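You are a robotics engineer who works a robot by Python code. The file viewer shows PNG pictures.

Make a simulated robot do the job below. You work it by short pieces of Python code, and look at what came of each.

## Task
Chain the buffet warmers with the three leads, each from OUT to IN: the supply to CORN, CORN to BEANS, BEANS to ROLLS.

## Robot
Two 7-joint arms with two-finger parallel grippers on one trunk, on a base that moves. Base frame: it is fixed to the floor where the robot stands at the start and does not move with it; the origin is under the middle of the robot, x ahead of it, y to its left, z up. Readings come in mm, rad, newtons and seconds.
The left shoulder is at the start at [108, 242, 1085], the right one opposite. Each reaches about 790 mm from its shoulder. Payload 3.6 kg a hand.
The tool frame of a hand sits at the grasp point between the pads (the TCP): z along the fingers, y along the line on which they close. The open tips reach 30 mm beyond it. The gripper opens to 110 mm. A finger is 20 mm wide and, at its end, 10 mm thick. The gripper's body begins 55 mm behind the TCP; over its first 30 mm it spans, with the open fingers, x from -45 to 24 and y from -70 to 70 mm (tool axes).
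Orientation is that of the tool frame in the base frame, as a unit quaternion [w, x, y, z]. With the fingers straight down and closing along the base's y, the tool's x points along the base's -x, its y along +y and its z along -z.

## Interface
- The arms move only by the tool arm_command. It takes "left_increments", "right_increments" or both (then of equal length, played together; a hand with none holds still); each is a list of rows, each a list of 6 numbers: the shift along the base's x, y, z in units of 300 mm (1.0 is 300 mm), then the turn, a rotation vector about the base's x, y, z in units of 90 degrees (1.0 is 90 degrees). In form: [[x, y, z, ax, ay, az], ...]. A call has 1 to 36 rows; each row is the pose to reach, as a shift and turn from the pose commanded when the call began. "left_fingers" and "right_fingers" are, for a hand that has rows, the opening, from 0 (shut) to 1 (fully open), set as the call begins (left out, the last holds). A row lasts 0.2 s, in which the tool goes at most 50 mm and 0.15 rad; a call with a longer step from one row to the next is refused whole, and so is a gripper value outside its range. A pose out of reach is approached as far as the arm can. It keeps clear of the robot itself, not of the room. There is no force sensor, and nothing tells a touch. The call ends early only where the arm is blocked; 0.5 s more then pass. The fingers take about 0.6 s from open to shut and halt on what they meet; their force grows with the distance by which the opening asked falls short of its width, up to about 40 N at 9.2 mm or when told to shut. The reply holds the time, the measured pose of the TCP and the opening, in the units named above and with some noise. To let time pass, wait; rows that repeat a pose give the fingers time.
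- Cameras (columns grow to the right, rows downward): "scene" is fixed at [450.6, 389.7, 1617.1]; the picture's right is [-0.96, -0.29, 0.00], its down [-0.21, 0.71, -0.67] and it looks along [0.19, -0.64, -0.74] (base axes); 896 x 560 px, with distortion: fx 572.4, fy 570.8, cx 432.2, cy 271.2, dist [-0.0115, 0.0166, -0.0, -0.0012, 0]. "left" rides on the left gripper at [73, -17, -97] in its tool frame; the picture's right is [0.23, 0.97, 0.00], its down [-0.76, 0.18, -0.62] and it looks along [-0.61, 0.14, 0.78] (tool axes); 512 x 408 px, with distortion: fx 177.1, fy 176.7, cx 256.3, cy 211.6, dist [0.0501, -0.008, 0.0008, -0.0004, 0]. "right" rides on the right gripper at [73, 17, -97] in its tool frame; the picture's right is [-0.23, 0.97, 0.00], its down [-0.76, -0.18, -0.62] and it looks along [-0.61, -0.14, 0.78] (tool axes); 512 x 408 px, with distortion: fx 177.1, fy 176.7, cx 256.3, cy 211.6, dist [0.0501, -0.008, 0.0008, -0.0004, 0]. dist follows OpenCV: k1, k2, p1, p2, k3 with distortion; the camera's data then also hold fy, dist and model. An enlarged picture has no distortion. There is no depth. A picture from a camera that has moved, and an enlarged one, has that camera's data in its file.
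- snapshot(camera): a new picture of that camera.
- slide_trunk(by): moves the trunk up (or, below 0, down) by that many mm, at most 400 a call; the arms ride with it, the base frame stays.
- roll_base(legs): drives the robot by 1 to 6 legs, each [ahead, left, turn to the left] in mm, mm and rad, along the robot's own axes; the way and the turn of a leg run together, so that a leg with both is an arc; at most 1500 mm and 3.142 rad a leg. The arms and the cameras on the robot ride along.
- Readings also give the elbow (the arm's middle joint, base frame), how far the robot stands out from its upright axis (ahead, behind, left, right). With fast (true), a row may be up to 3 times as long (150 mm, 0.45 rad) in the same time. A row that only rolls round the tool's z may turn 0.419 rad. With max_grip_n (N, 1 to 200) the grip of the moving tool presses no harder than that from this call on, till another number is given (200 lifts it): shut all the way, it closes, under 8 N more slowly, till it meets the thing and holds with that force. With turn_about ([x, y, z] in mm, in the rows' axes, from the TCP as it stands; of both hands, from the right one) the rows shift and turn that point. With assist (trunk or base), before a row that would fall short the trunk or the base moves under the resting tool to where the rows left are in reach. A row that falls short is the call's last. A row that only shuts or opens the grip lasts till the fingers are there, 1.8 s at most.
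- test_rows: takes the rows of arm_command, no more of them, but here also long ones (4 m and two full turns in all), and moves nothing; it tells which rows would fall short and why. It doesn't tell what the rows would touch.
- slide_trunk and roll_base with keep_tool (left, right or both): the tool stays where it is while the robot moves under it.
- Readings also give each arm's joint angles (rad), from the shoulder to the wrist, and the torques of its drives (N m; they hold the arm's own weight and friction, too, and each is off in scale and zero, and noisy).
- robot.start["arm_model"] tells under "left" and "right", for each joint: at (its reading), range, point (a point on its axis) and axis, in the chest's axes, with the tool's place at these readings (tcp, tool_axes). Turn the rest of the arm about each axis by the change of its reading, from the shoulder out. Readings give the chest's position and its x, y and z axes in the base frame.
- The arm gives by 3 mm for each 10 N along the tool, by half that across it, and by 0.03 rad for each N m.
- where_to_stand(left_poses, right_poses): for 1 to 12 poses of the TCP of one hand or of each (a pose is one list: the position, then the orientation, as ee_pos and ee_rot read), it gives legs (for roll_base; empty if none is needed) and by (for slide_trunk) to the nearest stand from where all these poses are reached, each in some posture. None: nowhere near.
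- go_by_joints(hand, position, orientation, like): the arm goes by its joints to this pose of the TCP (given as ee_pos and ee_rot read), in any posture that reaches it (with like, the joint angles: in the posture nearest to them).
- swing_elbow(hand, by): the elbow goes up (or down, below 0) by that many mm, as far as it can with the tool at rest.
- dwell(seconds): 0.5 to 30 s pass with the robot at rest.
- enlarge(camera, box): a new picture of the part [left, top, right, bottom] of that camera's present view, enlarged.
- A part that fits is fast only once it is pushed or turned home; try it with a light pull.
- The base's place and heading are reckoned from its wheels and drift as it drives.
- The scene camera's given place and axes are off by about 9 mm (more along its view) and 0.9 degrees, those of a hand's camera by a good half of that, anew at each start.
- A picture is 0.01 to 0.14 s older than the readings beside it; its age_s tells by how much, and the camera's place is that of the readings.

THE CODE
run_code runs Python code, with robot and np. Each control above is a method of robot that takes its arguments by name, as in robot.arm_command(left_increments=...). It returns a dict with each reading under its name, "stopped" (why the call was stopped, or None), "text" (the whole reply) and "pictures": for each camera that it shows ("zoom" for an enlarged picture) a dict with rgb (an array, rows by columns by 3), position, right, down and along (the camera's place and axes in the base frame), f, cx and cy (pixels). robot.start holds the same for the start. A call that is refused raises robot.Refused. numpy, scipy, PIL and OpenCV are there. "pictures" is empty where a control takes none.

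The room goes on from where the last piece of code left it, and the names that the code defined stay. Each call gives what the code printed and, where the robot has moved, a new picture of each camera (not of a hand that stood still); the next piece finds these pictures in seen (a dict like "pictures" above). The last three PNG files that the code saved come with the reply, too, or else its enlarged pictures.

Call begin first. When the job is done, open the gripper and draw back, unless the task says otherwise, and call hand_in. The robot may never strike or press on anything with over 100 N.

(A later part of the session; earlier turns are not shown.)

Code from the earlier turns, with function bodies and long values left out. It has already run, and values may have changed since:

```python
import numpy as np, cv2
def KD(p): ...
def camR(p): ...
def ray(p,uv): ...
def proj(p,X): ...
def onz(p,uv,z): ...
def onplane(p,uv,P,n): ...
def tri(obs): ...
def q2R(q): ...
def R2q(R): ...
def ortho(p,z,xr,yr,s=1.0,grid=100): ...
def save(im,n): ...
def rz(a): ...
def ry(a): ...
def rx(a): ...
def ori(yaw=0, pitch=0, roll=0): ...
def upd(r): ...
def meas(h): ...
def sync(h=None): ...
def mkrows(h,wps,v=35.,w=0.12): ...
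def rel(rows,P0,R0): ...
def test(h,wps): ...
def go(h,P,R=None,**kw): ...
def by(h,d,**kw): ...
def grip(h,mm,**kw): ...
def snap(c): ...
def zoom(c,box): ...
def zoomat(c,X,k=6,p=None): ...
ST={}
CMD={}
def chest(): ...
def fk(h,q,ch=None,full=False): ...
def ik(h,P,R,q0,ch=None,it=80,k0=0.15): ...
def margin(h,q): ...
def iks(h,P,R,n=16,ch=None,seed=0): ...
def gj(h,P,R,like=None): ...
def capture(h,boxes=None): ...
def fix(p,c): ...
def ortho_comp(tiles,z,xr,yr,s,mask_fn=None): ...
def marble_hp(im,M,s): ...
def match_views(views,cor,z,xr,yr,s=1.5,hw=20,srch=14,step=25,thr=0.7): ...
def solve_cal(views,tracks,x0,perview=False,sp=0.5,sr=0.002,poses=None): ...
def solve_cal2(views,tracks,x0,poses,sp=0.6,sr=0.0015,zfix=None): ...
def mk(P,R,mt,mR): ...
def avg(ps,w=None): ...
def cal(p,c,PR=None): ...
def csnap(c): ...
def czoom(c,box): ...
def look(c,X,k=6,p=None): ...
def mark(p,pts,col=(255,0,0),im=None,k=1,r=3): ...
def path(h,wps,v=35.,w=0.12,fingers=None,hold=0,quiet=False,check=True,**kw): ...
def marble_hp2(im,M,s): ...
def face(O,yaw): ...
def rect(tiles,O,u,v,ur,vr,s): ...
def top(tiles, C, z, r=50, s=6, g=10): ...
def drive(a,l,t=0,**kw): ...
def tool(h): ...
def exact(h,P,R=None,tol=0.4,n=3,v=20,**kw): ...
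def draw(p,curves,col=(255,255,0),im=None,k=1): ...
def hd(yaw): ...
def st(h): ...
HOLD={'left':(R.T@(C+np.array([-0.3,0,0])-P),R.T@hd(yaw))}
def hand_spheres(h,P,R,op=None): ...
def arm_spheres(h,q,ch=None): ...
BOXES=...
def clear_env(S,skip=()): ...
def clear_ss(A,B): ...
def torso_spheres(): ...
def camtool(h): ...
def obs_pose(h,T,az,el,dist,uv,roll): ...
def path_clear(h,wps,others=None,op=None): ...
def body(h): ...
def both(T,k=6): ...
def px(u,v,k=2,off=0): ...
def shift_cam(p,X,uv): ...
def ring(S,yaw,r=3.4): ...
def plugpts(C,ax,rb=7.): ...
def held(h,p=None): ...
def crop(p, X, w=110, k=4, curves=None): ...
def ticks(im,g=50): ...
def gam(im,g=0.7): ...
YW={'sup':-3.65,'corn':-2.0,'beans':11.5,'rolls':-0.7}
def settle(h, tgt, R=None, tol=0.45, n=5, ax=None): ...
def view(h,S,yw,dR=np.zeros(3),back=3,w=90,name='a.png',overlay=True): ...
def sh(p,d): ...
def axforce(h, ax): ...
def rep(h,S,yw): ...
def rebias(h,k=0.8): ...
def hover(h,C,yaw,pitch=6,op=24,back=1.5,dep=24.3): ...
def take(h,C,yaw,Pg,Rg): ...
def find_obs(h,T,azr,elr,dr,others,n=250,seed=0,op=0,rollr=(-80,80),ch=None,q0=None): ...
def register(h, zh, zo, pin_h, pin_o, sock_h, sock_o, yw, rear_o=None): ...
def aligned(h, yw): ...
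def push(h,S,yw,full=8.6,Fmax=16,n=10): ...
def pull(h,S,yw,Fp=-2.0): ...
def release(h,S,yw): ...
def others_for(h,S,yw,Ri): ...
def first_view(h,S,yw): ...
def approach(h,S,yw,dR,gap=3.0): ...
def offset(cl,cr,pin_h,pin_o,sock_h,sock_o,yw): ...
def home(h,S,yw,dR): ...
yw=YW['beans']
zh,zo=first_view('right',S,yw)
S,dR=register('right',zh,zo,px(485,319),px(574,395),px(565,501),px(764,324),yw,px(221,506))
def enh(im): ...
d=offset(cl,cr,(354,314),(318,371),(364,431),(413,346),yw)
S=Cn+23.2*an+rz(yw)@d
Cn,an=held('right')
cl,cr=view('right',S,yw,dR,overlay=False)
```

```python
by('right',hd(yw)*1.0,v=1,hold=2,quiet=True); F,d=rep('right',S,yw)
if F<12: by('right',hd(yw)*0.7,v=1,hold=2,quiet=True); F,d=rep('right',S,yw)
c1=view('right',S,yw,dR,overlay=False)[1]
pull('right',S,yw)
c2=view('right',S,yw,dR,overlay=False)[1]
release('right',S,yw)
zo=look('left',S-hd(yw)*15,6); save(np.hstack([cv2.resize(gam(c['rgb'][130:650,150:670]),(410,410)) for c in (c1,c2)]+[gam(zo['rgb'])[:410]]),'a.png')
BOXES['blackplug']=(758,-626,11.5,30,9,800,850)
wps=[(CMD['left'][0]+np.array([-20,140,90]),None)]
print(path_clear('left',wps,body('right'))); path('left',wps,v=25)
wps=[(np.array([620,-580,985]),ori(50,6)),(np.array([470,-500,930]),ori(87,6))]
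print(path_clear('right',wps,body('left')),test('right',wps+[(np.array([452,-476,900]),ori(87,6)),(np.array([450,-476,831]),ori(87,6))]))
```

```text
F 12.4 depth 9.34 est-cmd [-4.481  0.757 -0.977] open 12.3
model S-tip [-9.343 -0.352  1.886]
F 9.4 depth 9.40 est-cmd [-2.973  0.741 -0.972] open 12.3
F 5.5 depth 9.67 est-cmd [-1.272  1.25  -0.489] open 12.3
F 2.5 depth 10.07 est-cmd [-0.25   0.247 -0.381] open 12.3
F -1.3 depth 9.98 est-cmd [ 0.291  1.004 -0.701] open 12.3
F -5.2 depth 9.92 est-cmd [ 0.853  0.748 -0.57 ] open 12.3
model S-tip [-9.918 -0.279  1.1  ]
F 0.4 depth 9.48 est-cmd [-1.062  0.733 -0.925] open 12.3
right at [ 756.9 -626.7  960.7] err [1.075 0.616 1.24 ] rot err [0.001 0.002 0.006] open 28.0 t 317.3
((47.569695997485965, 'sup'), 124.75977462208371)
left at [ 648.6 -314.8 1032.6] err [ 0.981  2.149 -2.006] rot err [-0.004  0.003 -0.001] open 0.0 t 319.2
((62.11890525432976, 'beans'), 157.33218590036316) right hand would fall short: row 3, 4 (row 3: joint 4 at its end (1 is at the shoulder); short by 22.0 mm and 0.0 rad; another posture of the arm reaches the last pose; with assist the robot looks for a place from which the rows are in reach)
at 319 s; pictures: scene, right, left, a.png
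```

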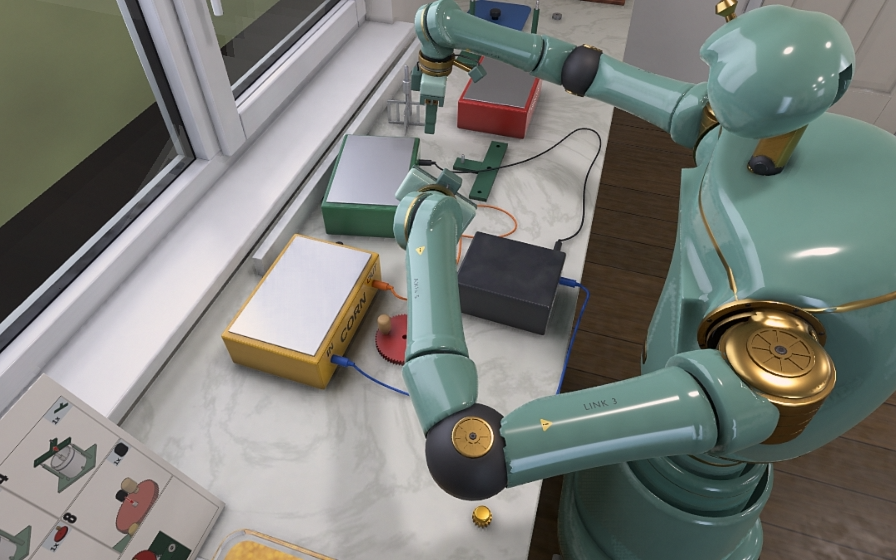

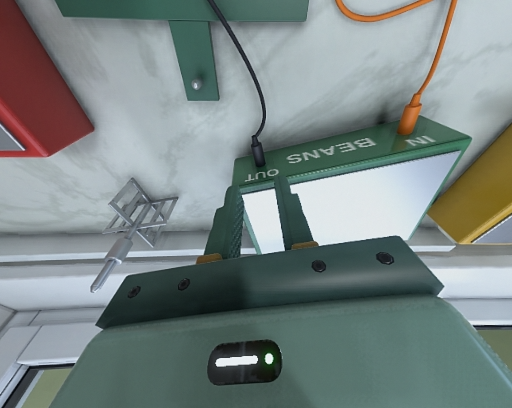

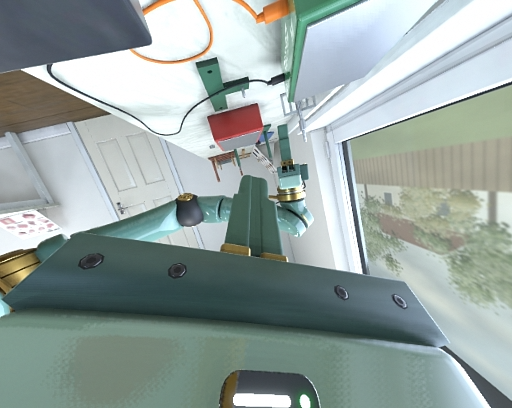

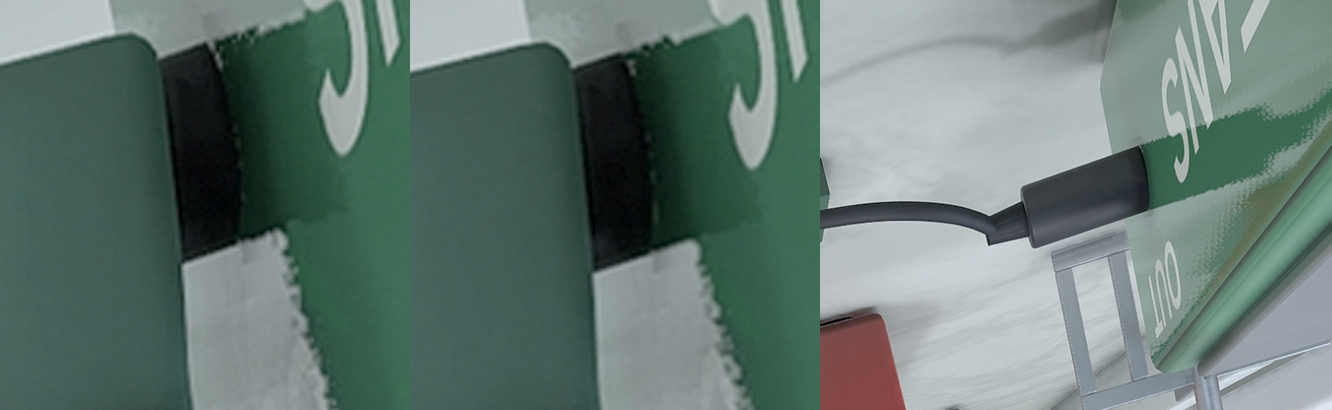

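```python
wps=[(np.array([620,-590,1000]),ori(40,6))]
print(path_clear('right',wps,body('left'))); path('right',wps,v=25,fingers=23/110)
wps=[(np.array([640,-20,1060]),None)]
print(path_clear('left',wps,body('right'))); path('left',wps,v=30)
drive(-70,0); drive(0,-200)
wps=[(np.array([480,-600,985]),ori(70,6)),(np.array([452,-485,915]),ori(87,6))]
print(path_clear('right',wps,body('left'))); path('right',wps,v=25,hold=3); print(ST['right_joint angles'])
z=look('right',(450,-475,807),4); save(top([z],(450,-480),807,r=45,s=8),'b.png')
```

```text
((63.68123766257284, 'beans'), 185.07275435690408)
right at [ 620.5 -589.  1000.1] err [0.5 1.  0.1] rot err [-0.002 -0.005  0.003] open 22.3 t 320.9
((71.6781078579763, 'dish'), 196.7972472403541)
left at [ 639.1  -18.2 1058.9] err [-0.9  1.8 -1.1] rot err [-0.004  0.002 -0.002] open 0.0 t 323.3
base [45.0, -277.9, -0.0] L [569.5, -18.0, 1059.7] R [550.2, -588.6, 1000.8] out [577.0, 301.0, 597.0, 571.0]
base [41.7, -465.3, 0.007] L [567.8, -203.3, 1060.1] R [553.8, -773.2, 1000.3] out [578.0, 301.0, 597.0, 571.0]
((75.93334520293702, 'sup'), 203.0848919076595)
right at [ 450.8 -485.5  915. ] err [-1.2 -0.5  0. ] rot err [ 0.003 -0.003 -0.002] open 22.3 t 330.1
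[1.494, 0.323, -1.208, 2.063, 2.241, -2.313, 0.995]
at 330 s; pictures: scene, right, left, b.png
```

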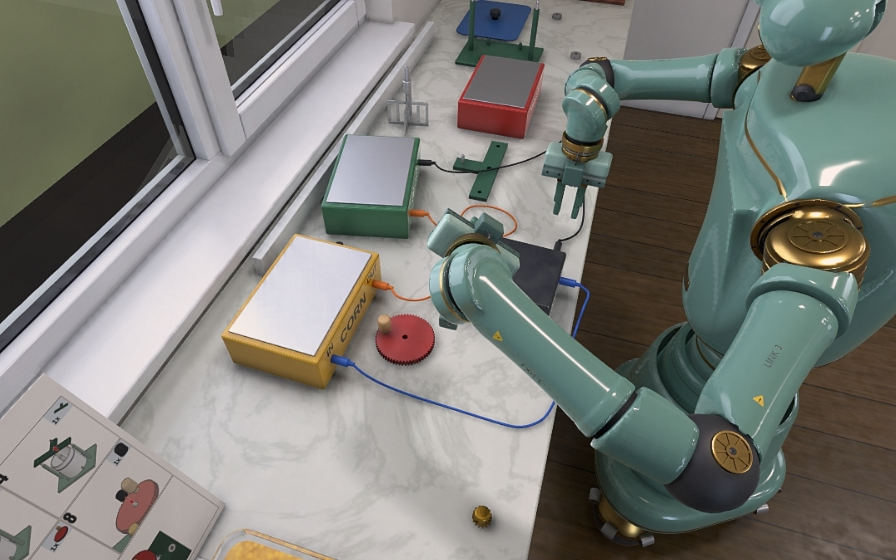

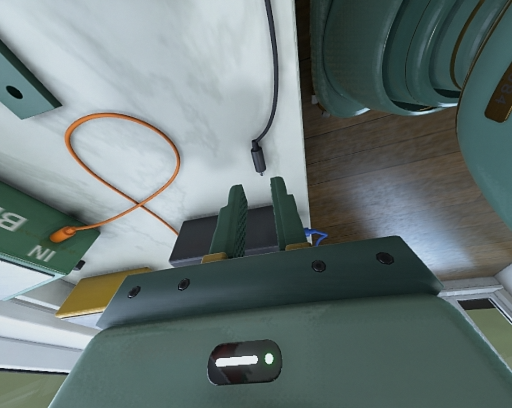

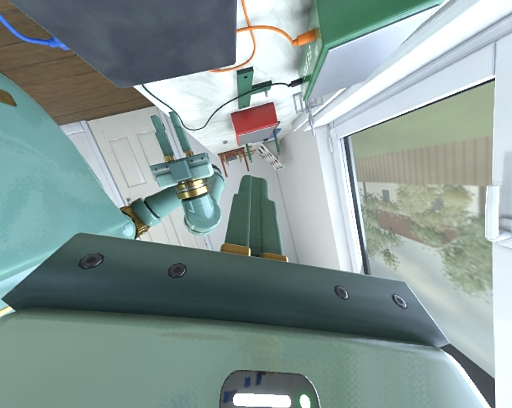

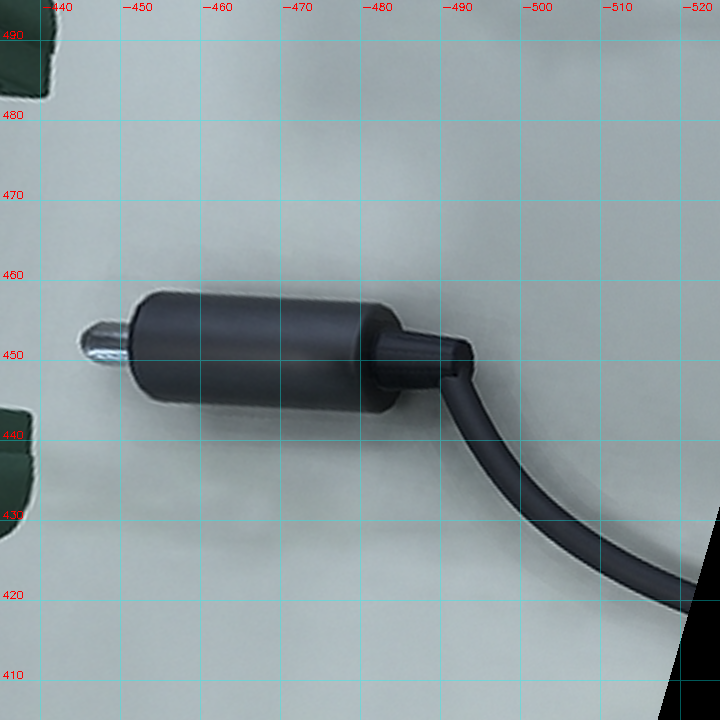

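```python
C=np.array([451.2,-468.7,807]); yaw=87.2
Pg,Rg,z=hover('right',C,yaw,op=25)
save(gam(draw(z,plugpts(C,hd(yaw)),k=2)),'a.png')
```

```text
right at [ 450.8 -474.6  847.1] err [-0.116 -0.09  -0.974] rot err [-0.    -0.003 -0.002] open 24.8 t 331.6
cmd [ 450.916 -474.51   848.074] read-cmd [-0.116 -0.09  -0.974] est-cmd [-0.236  0.449 -0.432] rot [ 0.774 -2.257 -2.215] ch [130.0, -466.3, 1095.8]
at 332 s; pictures: scene, right, a.png
```

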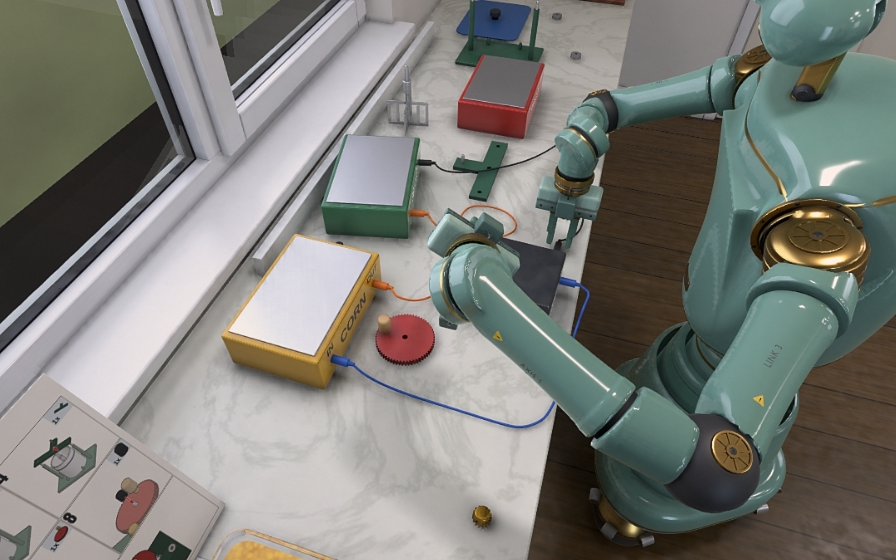

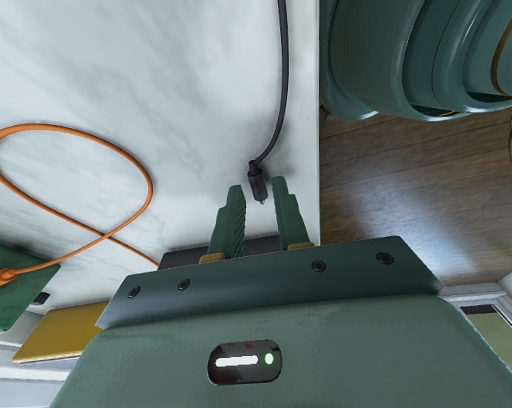

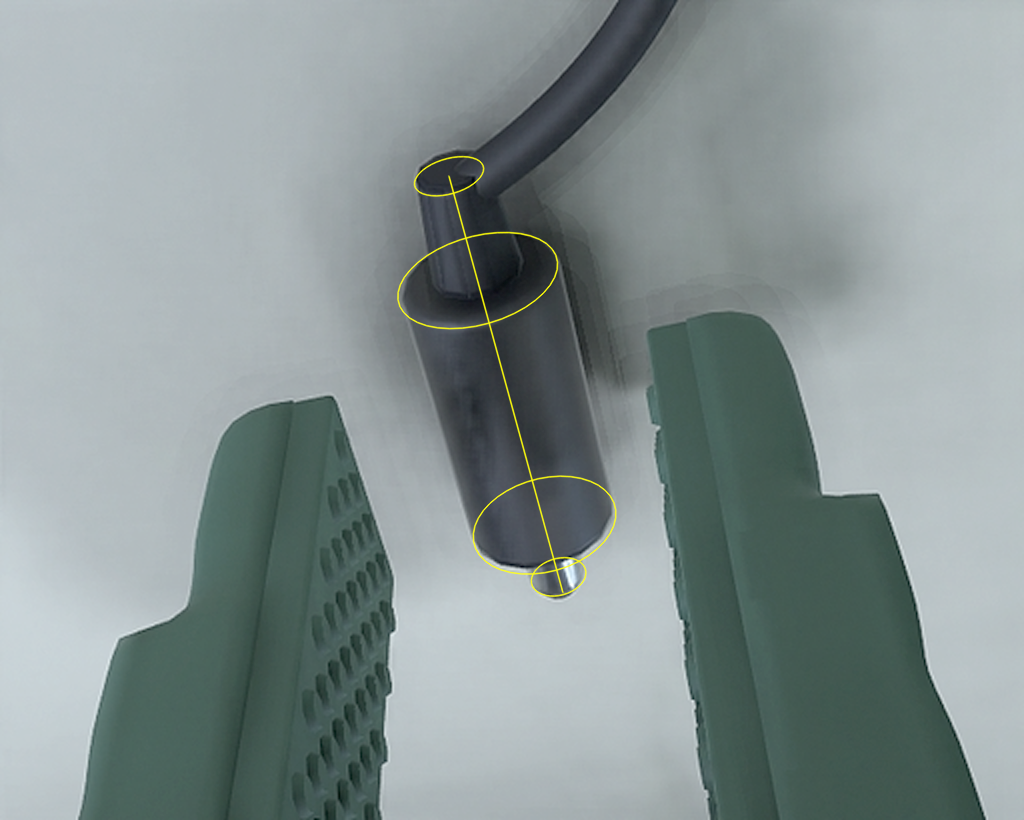

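```python
C=C-hd(yaw)*0.4; Pg=Pg-hd(yaw)*0.4
z0,z1=take('right',C,yaw,Pg,Rg)
wps=[(np.array([455,-478,890]),Rg),(np.array([540,-505,950]),ori(65,6)),(np.array([610,-580,990]),ori(30,6)),(np.array([630,-680,1000]),ori(-5,6))]
print(path_clear('right',wps,body('left'),13),test('right',wps))
path('right',wps,v=12,w=0.07,hold=2)
z2=look('right',held('right')[0],4)
save(gam(np.hstack([draw(z0,plugpts(C,hd(yaw))),draw(z1,plugpts(*held('right',z1))),draw(z2,plugpts(*held('right',z2)))])),'a.png')
```

```text
pre [0.08  0.093 0.532] [18.18, -2.59, 8.03, 2.5, -0.07, -0.01, 0.06]
right at [ 451.4 -474.7  830.9] err [ 0.573 -1.577 -0.877] rot err [-0.    -0.003 -0.002] open 12.6 t 335.4
(array([-2.436,  0.   , 24.455]), array([-0.995,  0.   ,  0.104]))
((14.441983609702895, 'table'), 191.4503315150507) every row is in reach
right at [ 630.5 -682.1  998.5] err [ 0.5 -2.1 -1.5] rot err [0.001 0.001 0.001] open 12.6 t 342.5
at 343 s; pictures: scene, right, a.png
```

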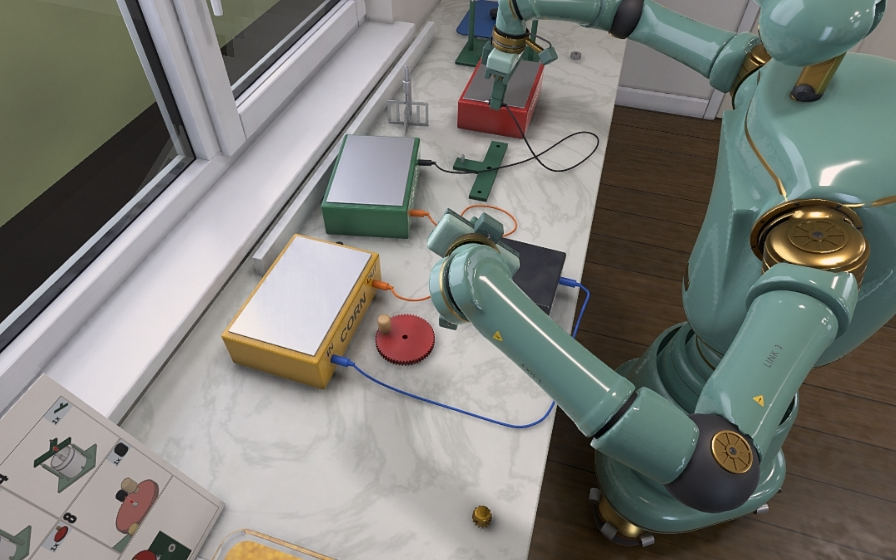

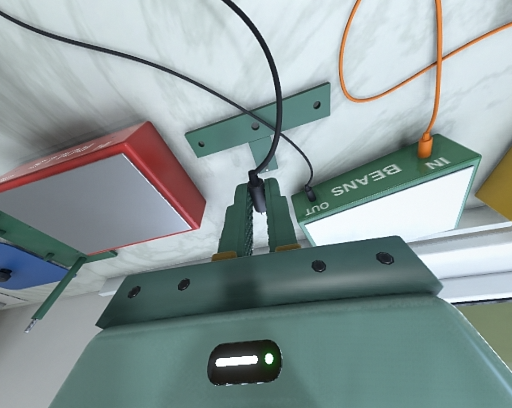

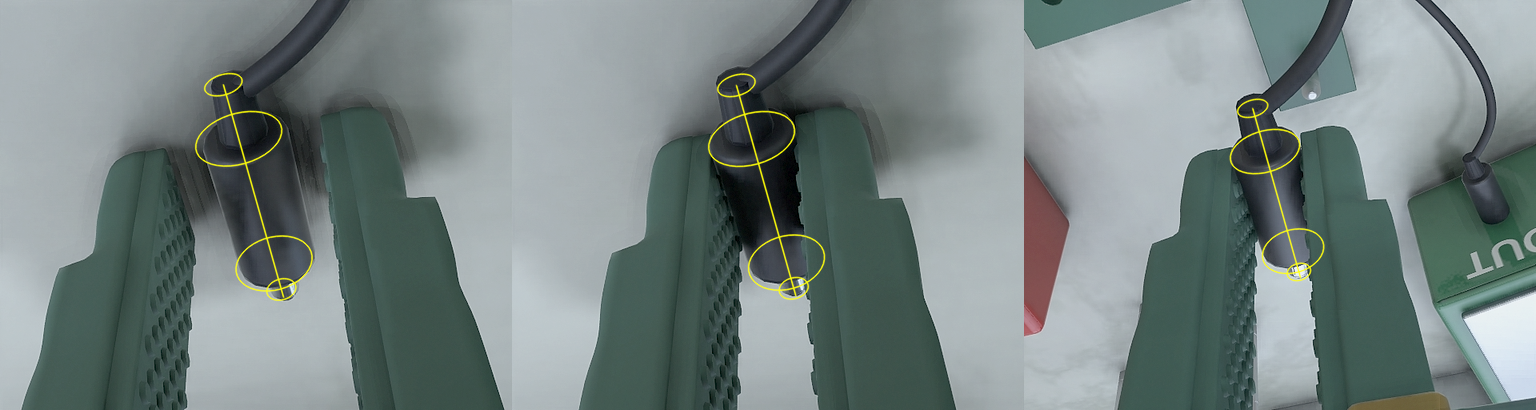

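```python
S=np.array([582,-869,839.5]); yw=YW['rolls']; Ri=ori(yw,6)
Ppre=S-hd(yw)*(23.2+24)-Ri@HOLD['right'][0]
wps=[(np.array([600,-800,990]),ori(-15,6)),(np.array([545,-868,940]),ori(-10,6)),(Ppre+[-3,0,25],Ri),(Ppre,Ri)]
print(path_clear('right',wps,body('left'),13),test('right',wps))
path('right',wps,v=10,w=0.07,hold=2); print(ST['right_joint angles'])
out=find_obs('left',S,(-78,-68),(14,30),(200,340),others_for('right',S,yw,Ri),n=900); print(ST['left_joint angles'])
```

```text
((31.676441611838293, 'table'), 388.2367986406555) every row is in reach
right at [ 531.9 -866.5  862.5] err [ 2.075  1.863 -1.067] rot err [-0.006  0.001  0.004] open 12.6 t 349.6
[1.419, 1.316, -1.239, 1.909, 1.948, -1.772, 1.15]
q at insert [ 1.425  1.221 -1.211  1.771  1.956 -1.813  1.117] 1.9691137908567693e-13
score -0.93 clear 63 margin 0.52 [-70.  20. 321. 306.  96. -66.] [ 568.378 -662.872  951.265] [ 1.754  0.119 -1.865  1.542  1.953  0.216  0.669]
score -0.98 clear 57 margin 0.38 [-71.  18. 299. 249.  87. -73.] [ 584.46  -666.821  904.501] [ 1.913 -0.021 -2.113  1.439  2.088  0.218  0.885]
score -1.07 clear 37 margin 0.54 [-69.  20. 315. 338.  97. -75.] [ 570.586 -664.997  954.639] [ 1.512  0.142 -1.645  1.524  1.856  0.201  0.648]
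score -1.20 clear 48 margin 0.27 [-72.  20. 306. 356. 126.  66.] [ 452.289 -699.766  906.697] [ 1.443 -0.129 -1.37   1.616  1.425 -1.292 -0.448]
[1.518, 1.232, -1.049, 1.733, 2.81, -1.332, -1.169]
at 350 s; pictures: scene, right
```

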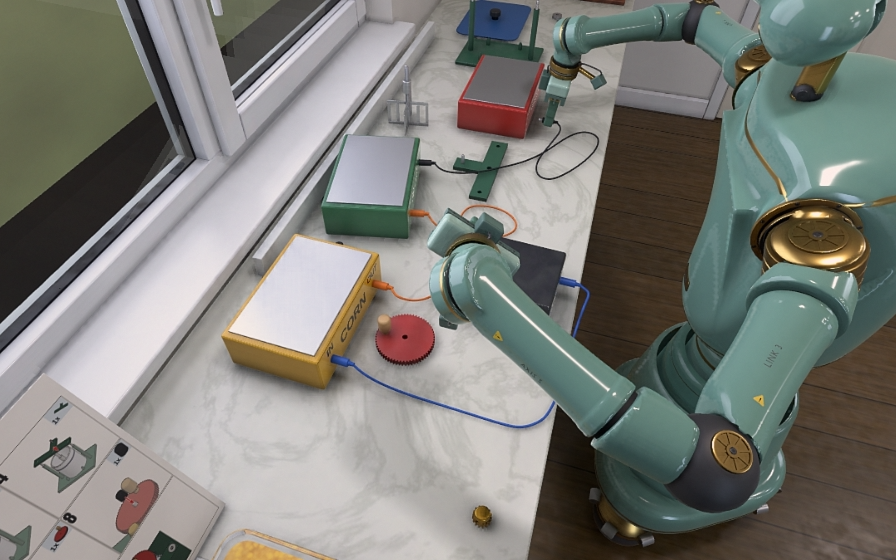

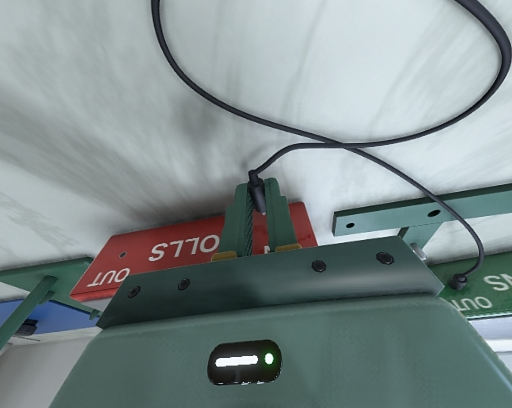

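```python
Po,Ro,qo=out[3][4:7]
wps=[(Po+np.array([40,150,110]),Ro),(Po+np.array([10,30,50]),Ro),(Po,Ro)]
c=path_clear('left',wps,body('right'),0); t=test('left',wps); print(c,t)
assert c[0][0]>25 and c[1]>25
path('left',wps,v=25); upd(robot.dwell(seconds=1))
zh,zo=first_view('right',S,yw)
```

```text
((53.73214965782131, 'sup'), 90.34119229148186) every row is in reach
left at [ 450.7 -700.1  905.6] err [-1.589 -0.334 -1.097] rot err [ 0.001  0.003 -0.001] open 0.0 t 354.9
model px (2x): pin_h [513.723 298.5  ] pin_o [556.389 367.324] rear_o [216.545 616.814] S_h [543.269 501.901] S_o [758.582 231.132]
at 356 s; pictures: scene, left, a.png
```

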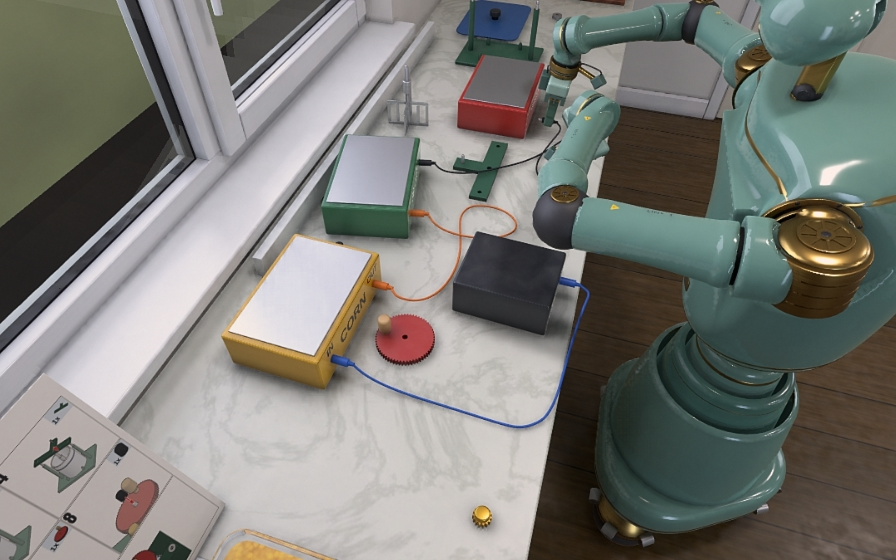

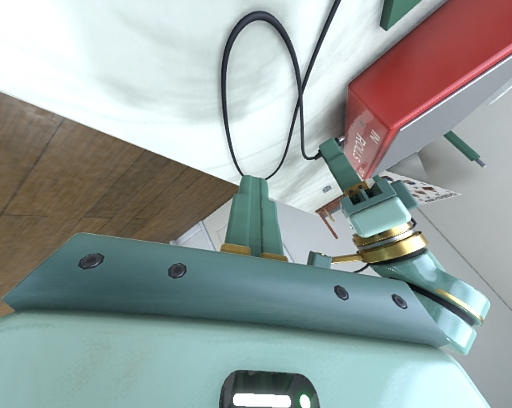

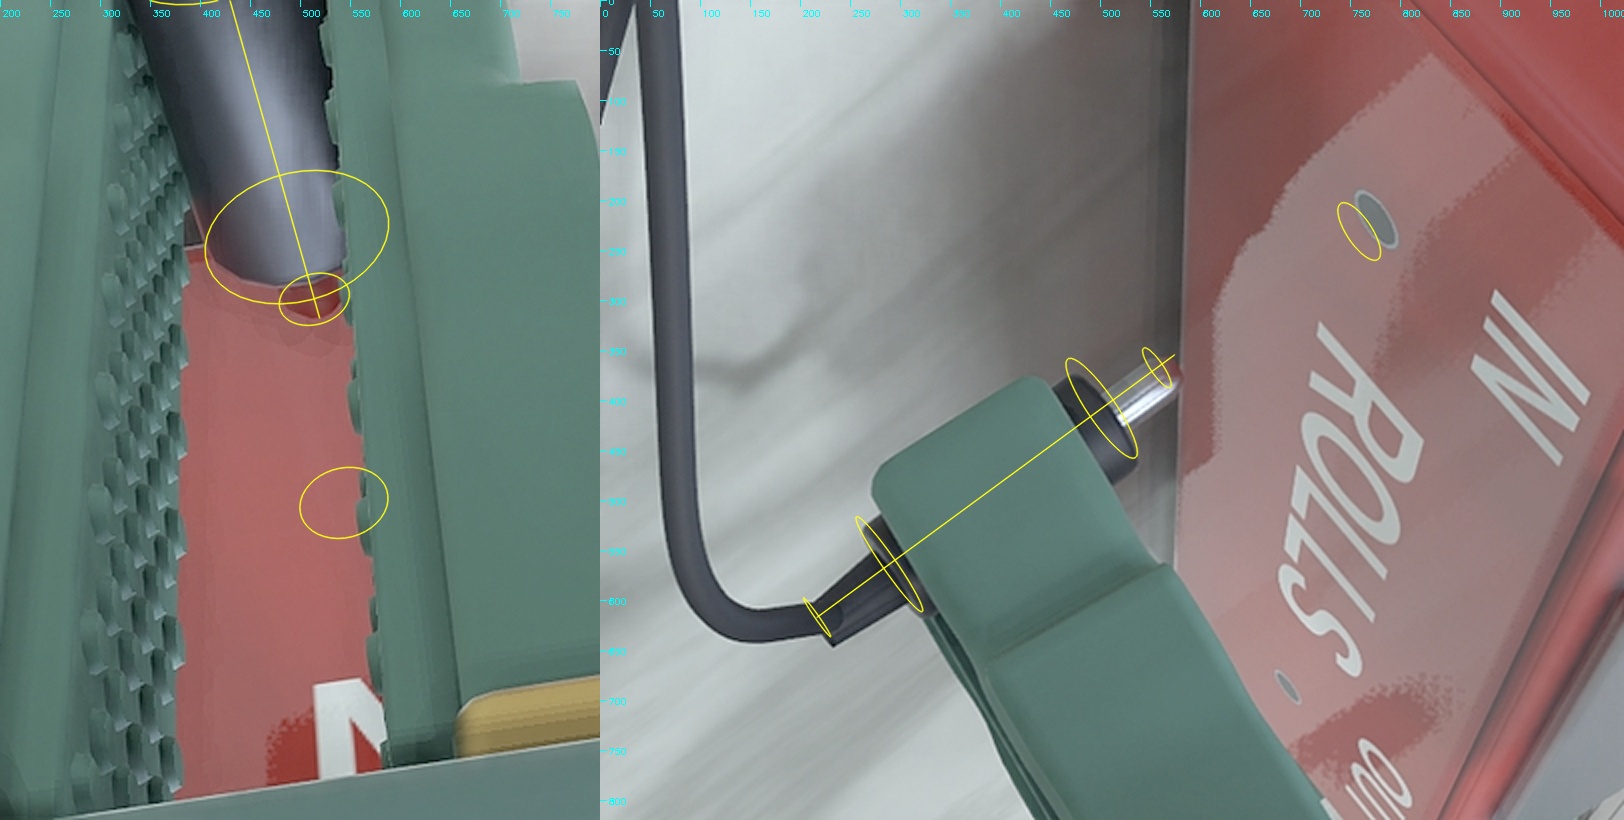

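```python
S,dR=register('right',zh,zo,px(509,283),px(561,381),px(611,485),px(776,219),yw,px(222,627))
cl,cr=approach('right',S,yw,dR,gap=6.5)
```

```text
len 44.67741752518395
res [1.03, 1.03] [1.11, 1.11] S [ 580.646 -862.965  840.14 ] S-tip [22.737  3.854  0.798] axis pitch 0.2553260112860693 yaw -0.49326335590899906 HOLD (array([-0.531, -0.001, 24.171]), array([-0.995, -0.   ,  0.1  ]))
right at [ 545.4 -862.1  863.6] err [ 0.39   0.336 -0.538] rot err [ 0.    -0.004  0.004] open 12.6 t 356.9
right settled after 4 err [-0.323 -0.815 -1.348] cmd-tgt [-0.614  0.779 -1.044]
model S-tip [6.711 0.719 1.237]
at 361 s; pictures: scene, right, a.png
```

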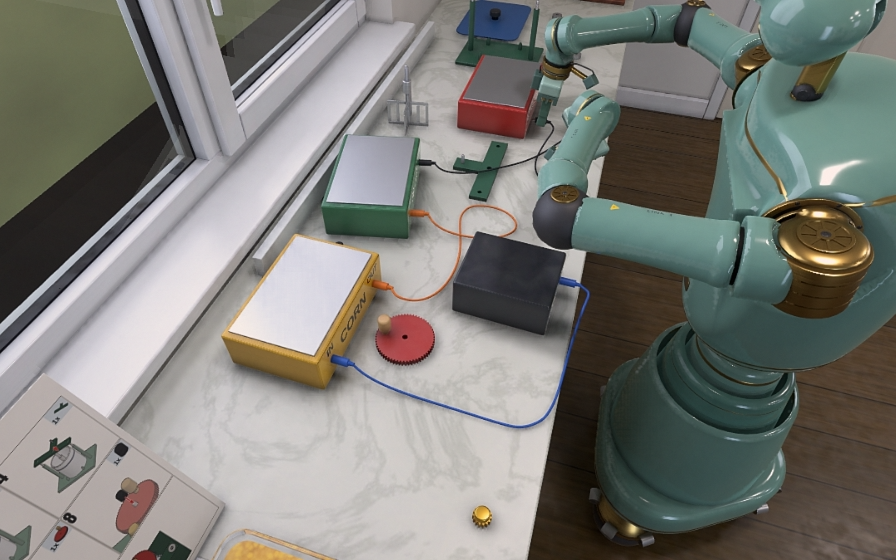

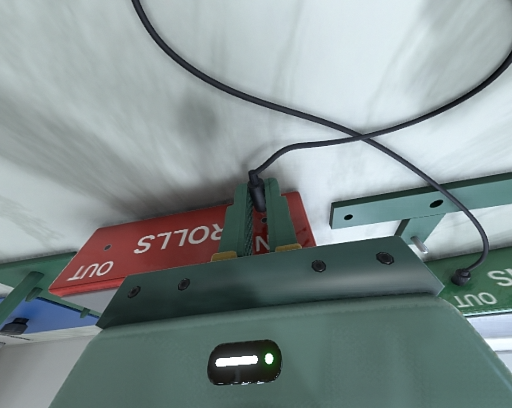

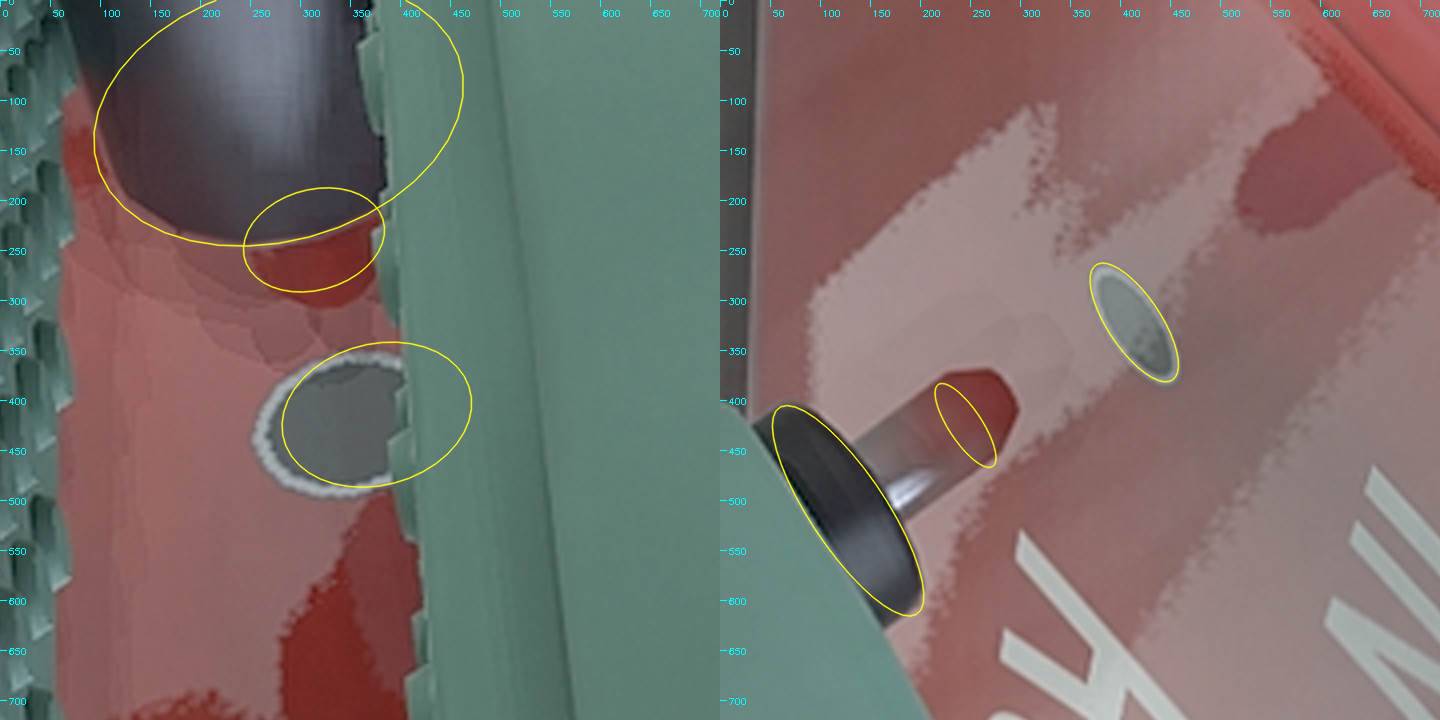

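```python
d=offset(cl,cr,(315,239),(254,412),(346,425),(414,322),yw)
Cn,an=held('right'); S=Cn+23.2*an+rz(yw)@d
tgt=tool('right')[0]+rz(yw)@np.array([d[0]-2.7,d[1],d[2]])
settle('right',tgt,ax=hd(yw))
cl,cr=view('right',S,yw,dR)
```

```text
res [0.14, 0.14] [0.15, 0.15] socket - tip [ 6.641 -0.564  1.301]
right settled after 4 err [-0.038 -2.014 -0.244] cmd-tgt [ 0.917  0.817 -0.567]
model S-tip [2.691 2.051 0.221]
at 366 s; pictures: scene, right, a.png
```

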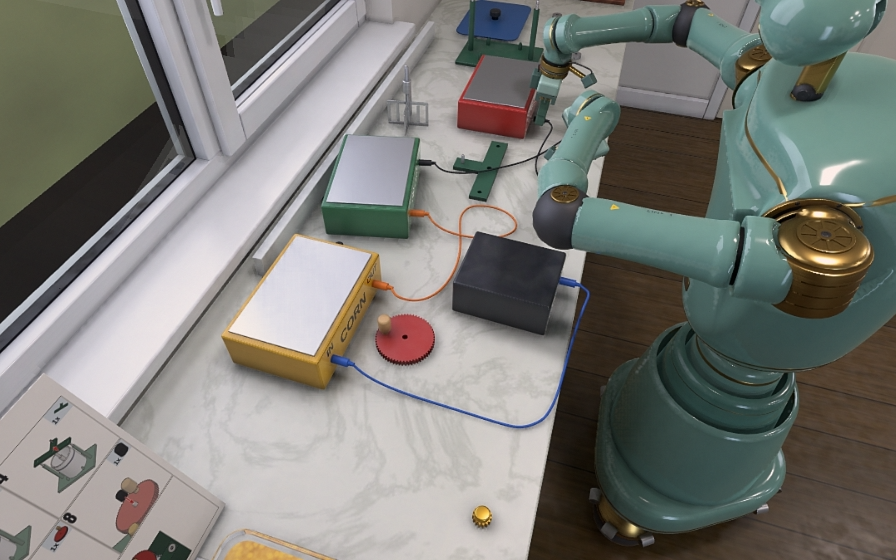

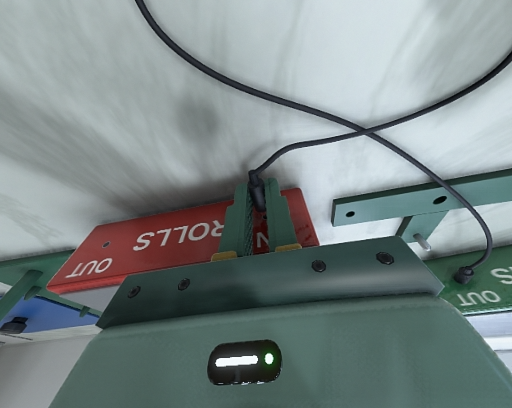

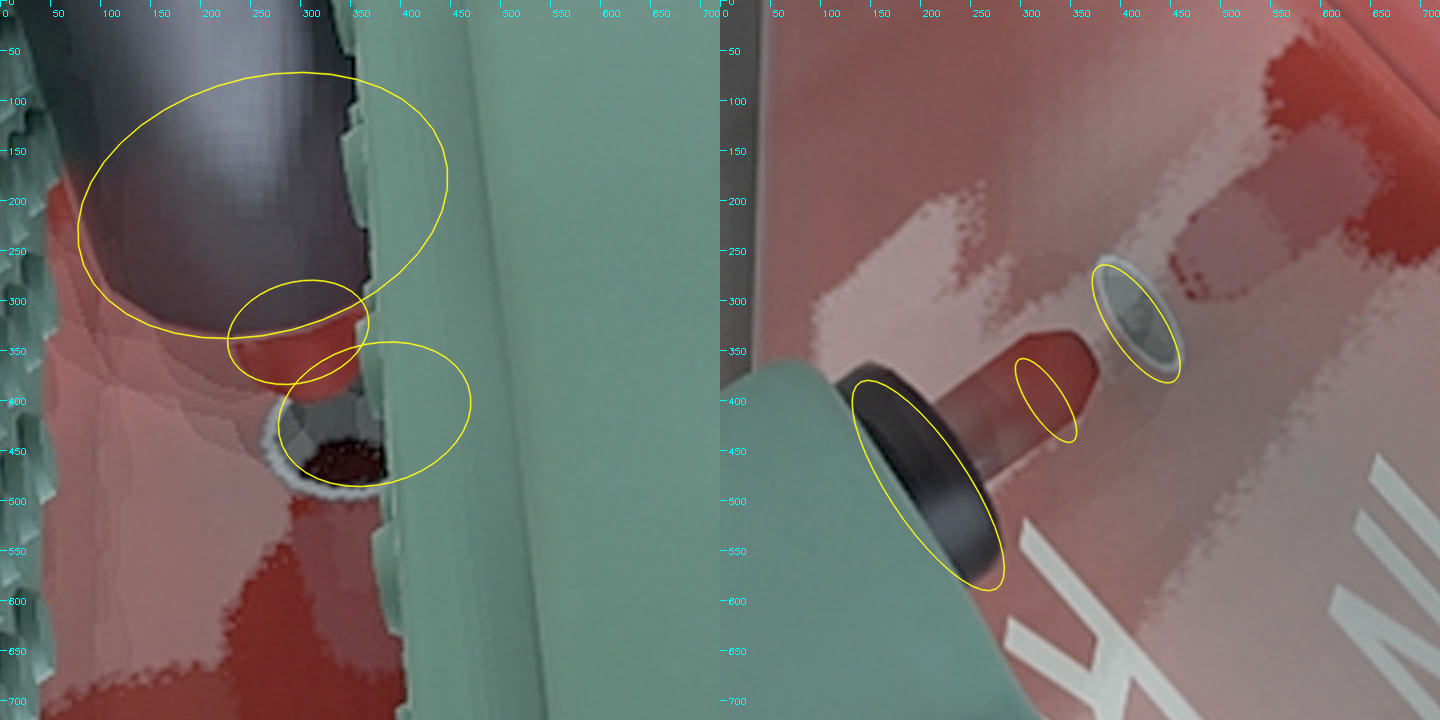

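```python
d=offset(cl,cr,(298,332),(336,376),(357,428),(416,314),yw)
Cn,an=held('right'); S=Cn+23.2*an+rz(yw)@d
for i in range(8):
    Cn,an=held('right'); e=rz(yw).T@(S-Cn-23.2*an); print(e, tool('right')[0]-CMD['right'][0])
    if np.hypot(e[1],e[2])<0.55: break
    by('right',rz(yw)@np.array([0.25*(e[0]-2.2),0.25*e[1],0.25*e[2]]),hold=3,quiet=True)
cl,cr=view('right',S,yw,dR)
```

```text
res [0.11, 0.11] [0.3, 0.3] socket - tip [2.387 1.368 0.631]
[2.387 1.368 0.631] [-0.954 -2.83   0.322]
[1.586 0.463 0.32 ] [-0.17  -2.283  0.502]
[ 2.744 -0.053  0.385] [-1.183 -1.916  0.342]
model S-tip [ 2.744 -0.053  0.385]
at 368 s; pictures: scene, a.png
```

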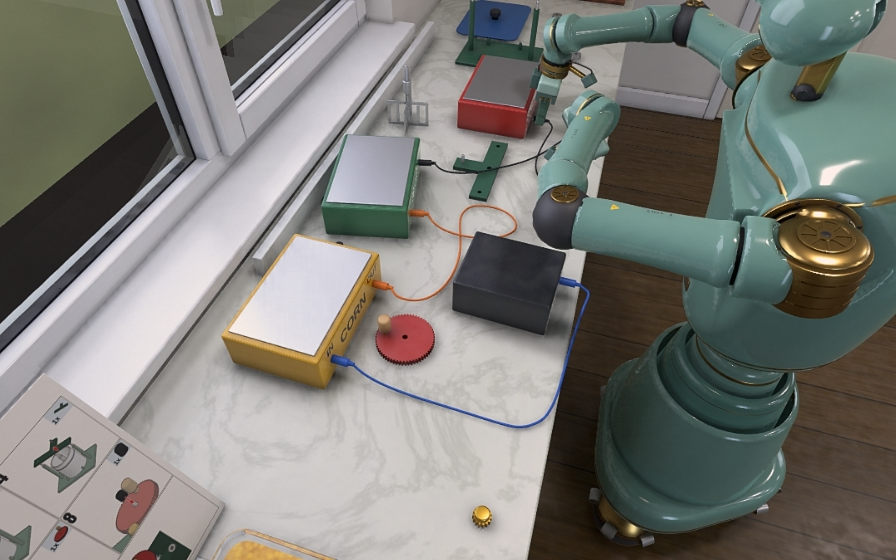

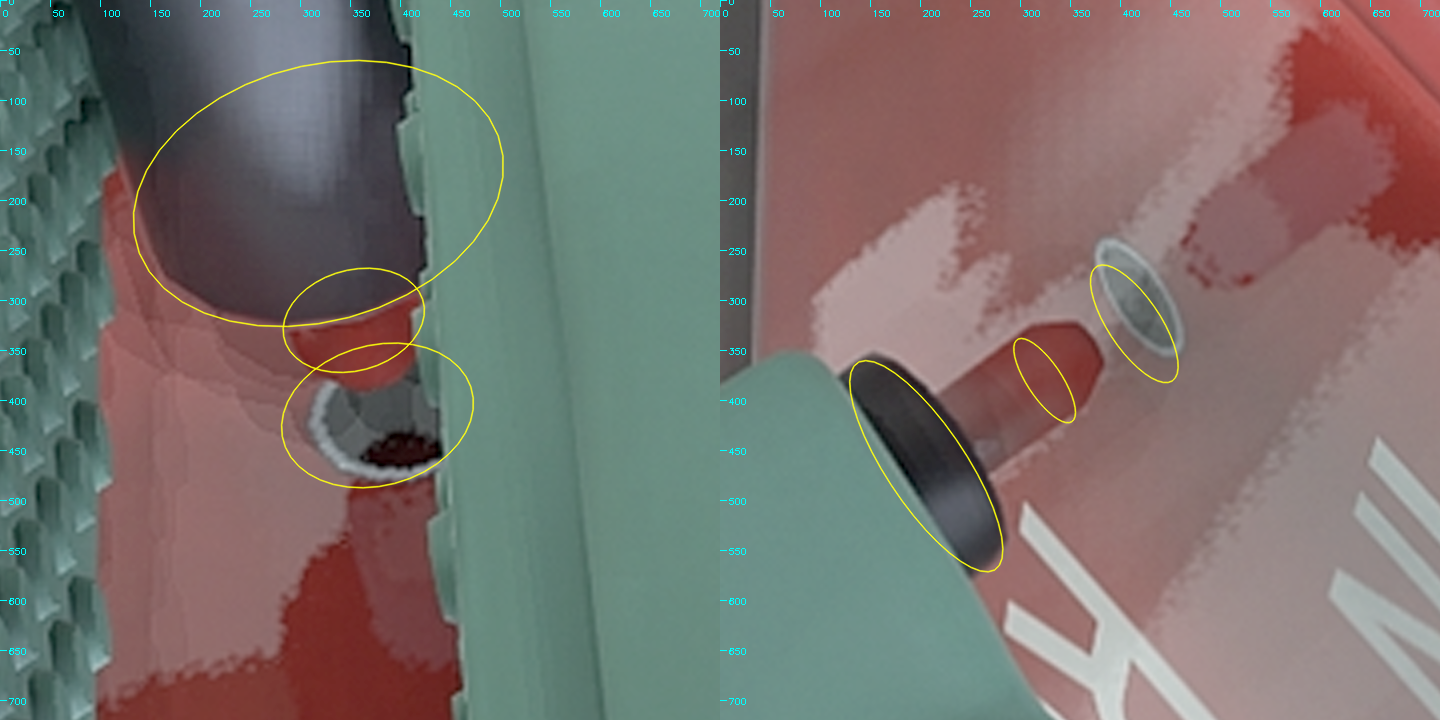

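```python
d=offset(cl,cr,(354,319),(338,365),(403,410),(419,297),yw)
Cn,an=held('right'); S=Cn+23.2*an+rz(yw)@d
by('right',rz(yw)@np.array([0.4,0.7*d[1],0.7*d[2]]),hold=4,quiet=True); print(tool('right')[0]-CMD['right'][0])
cl,cr=view('right',S,yw,dR)
```

```text
res [0.26, 0.26] [0.03, 0.03] socket - tip [2.651 0.967 0.147]
[-0.308 -1.505  1.232]
model S-tip [ 1.386 -0.118 -0.84 ]
at 369 s; pictures: scene, a.png
```

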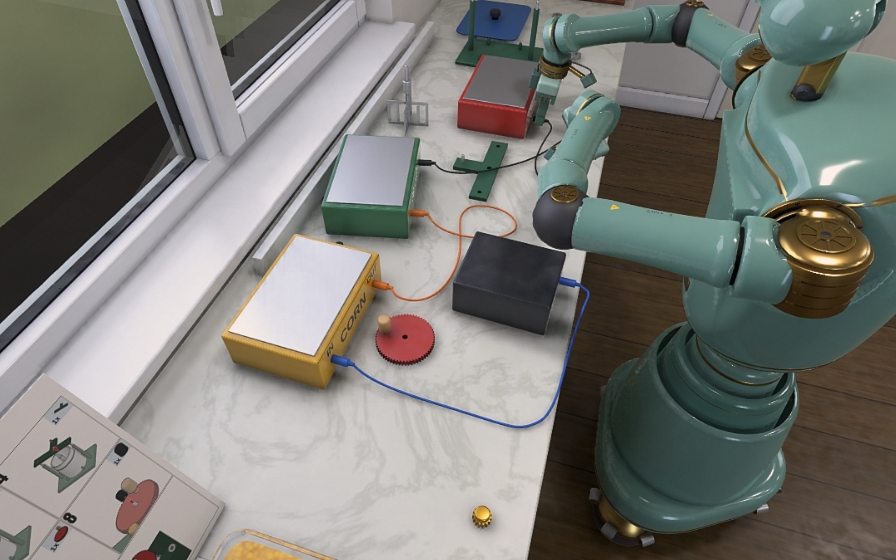

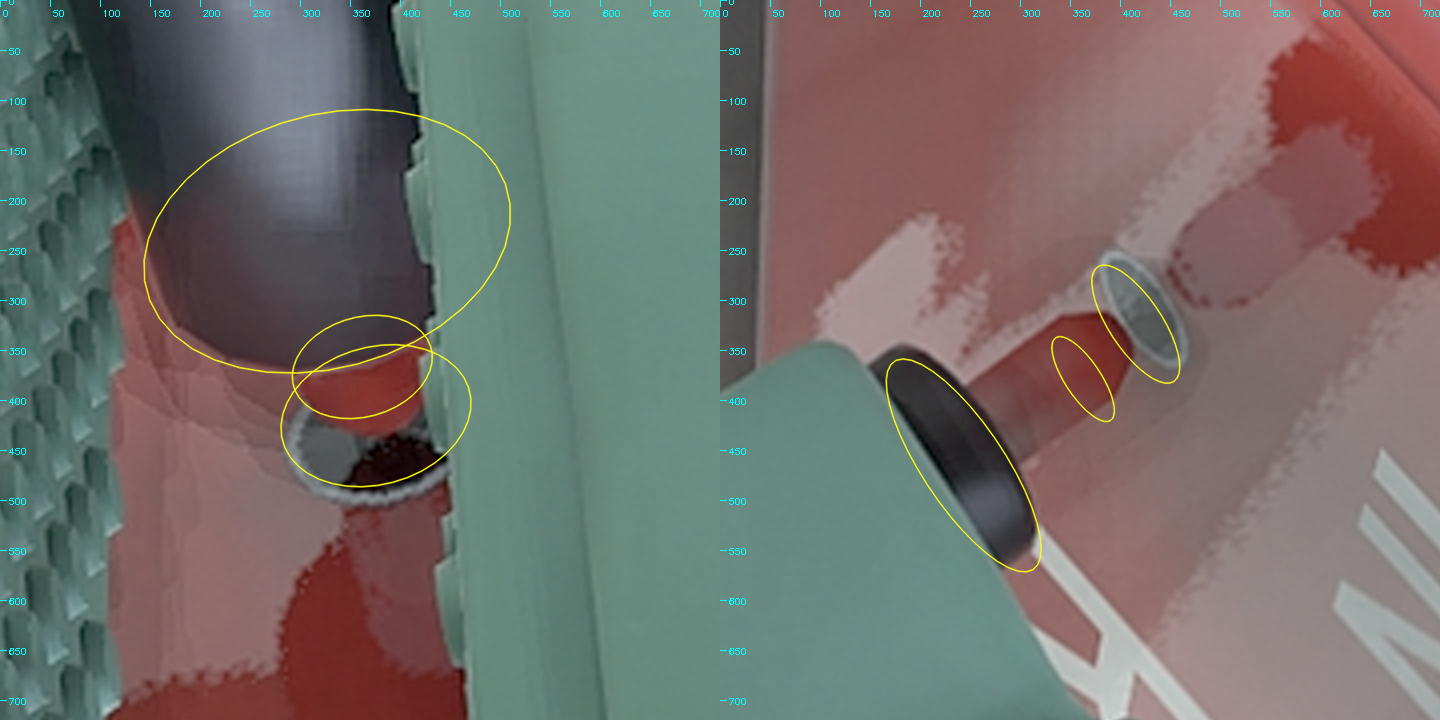

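```python
d=offset(cl,cr,(362,365),(369,359),(383,434),(422,308),yw)
Cn,an=held('right'); S=Cn+23.2*an+rz(yw)@d
by('right',hd(yw)*4.5,v=1.5,hold=2,quiet=True); rep('right',S,yw)
cl,cr=view('right',S,yw,dR,overlay=False)
```

```text
res [0.06, 0.06] [0.34, 0.34] socket - tip [ 1.487  0.085 -0.266]
F 3.0 depth 2.89 est-cmd [-0.413 -1.411  0.583] open 12.6
model S-tip [-2.89   0.094  0.383]
at 370 s; pictures: scene, right, a.png
```

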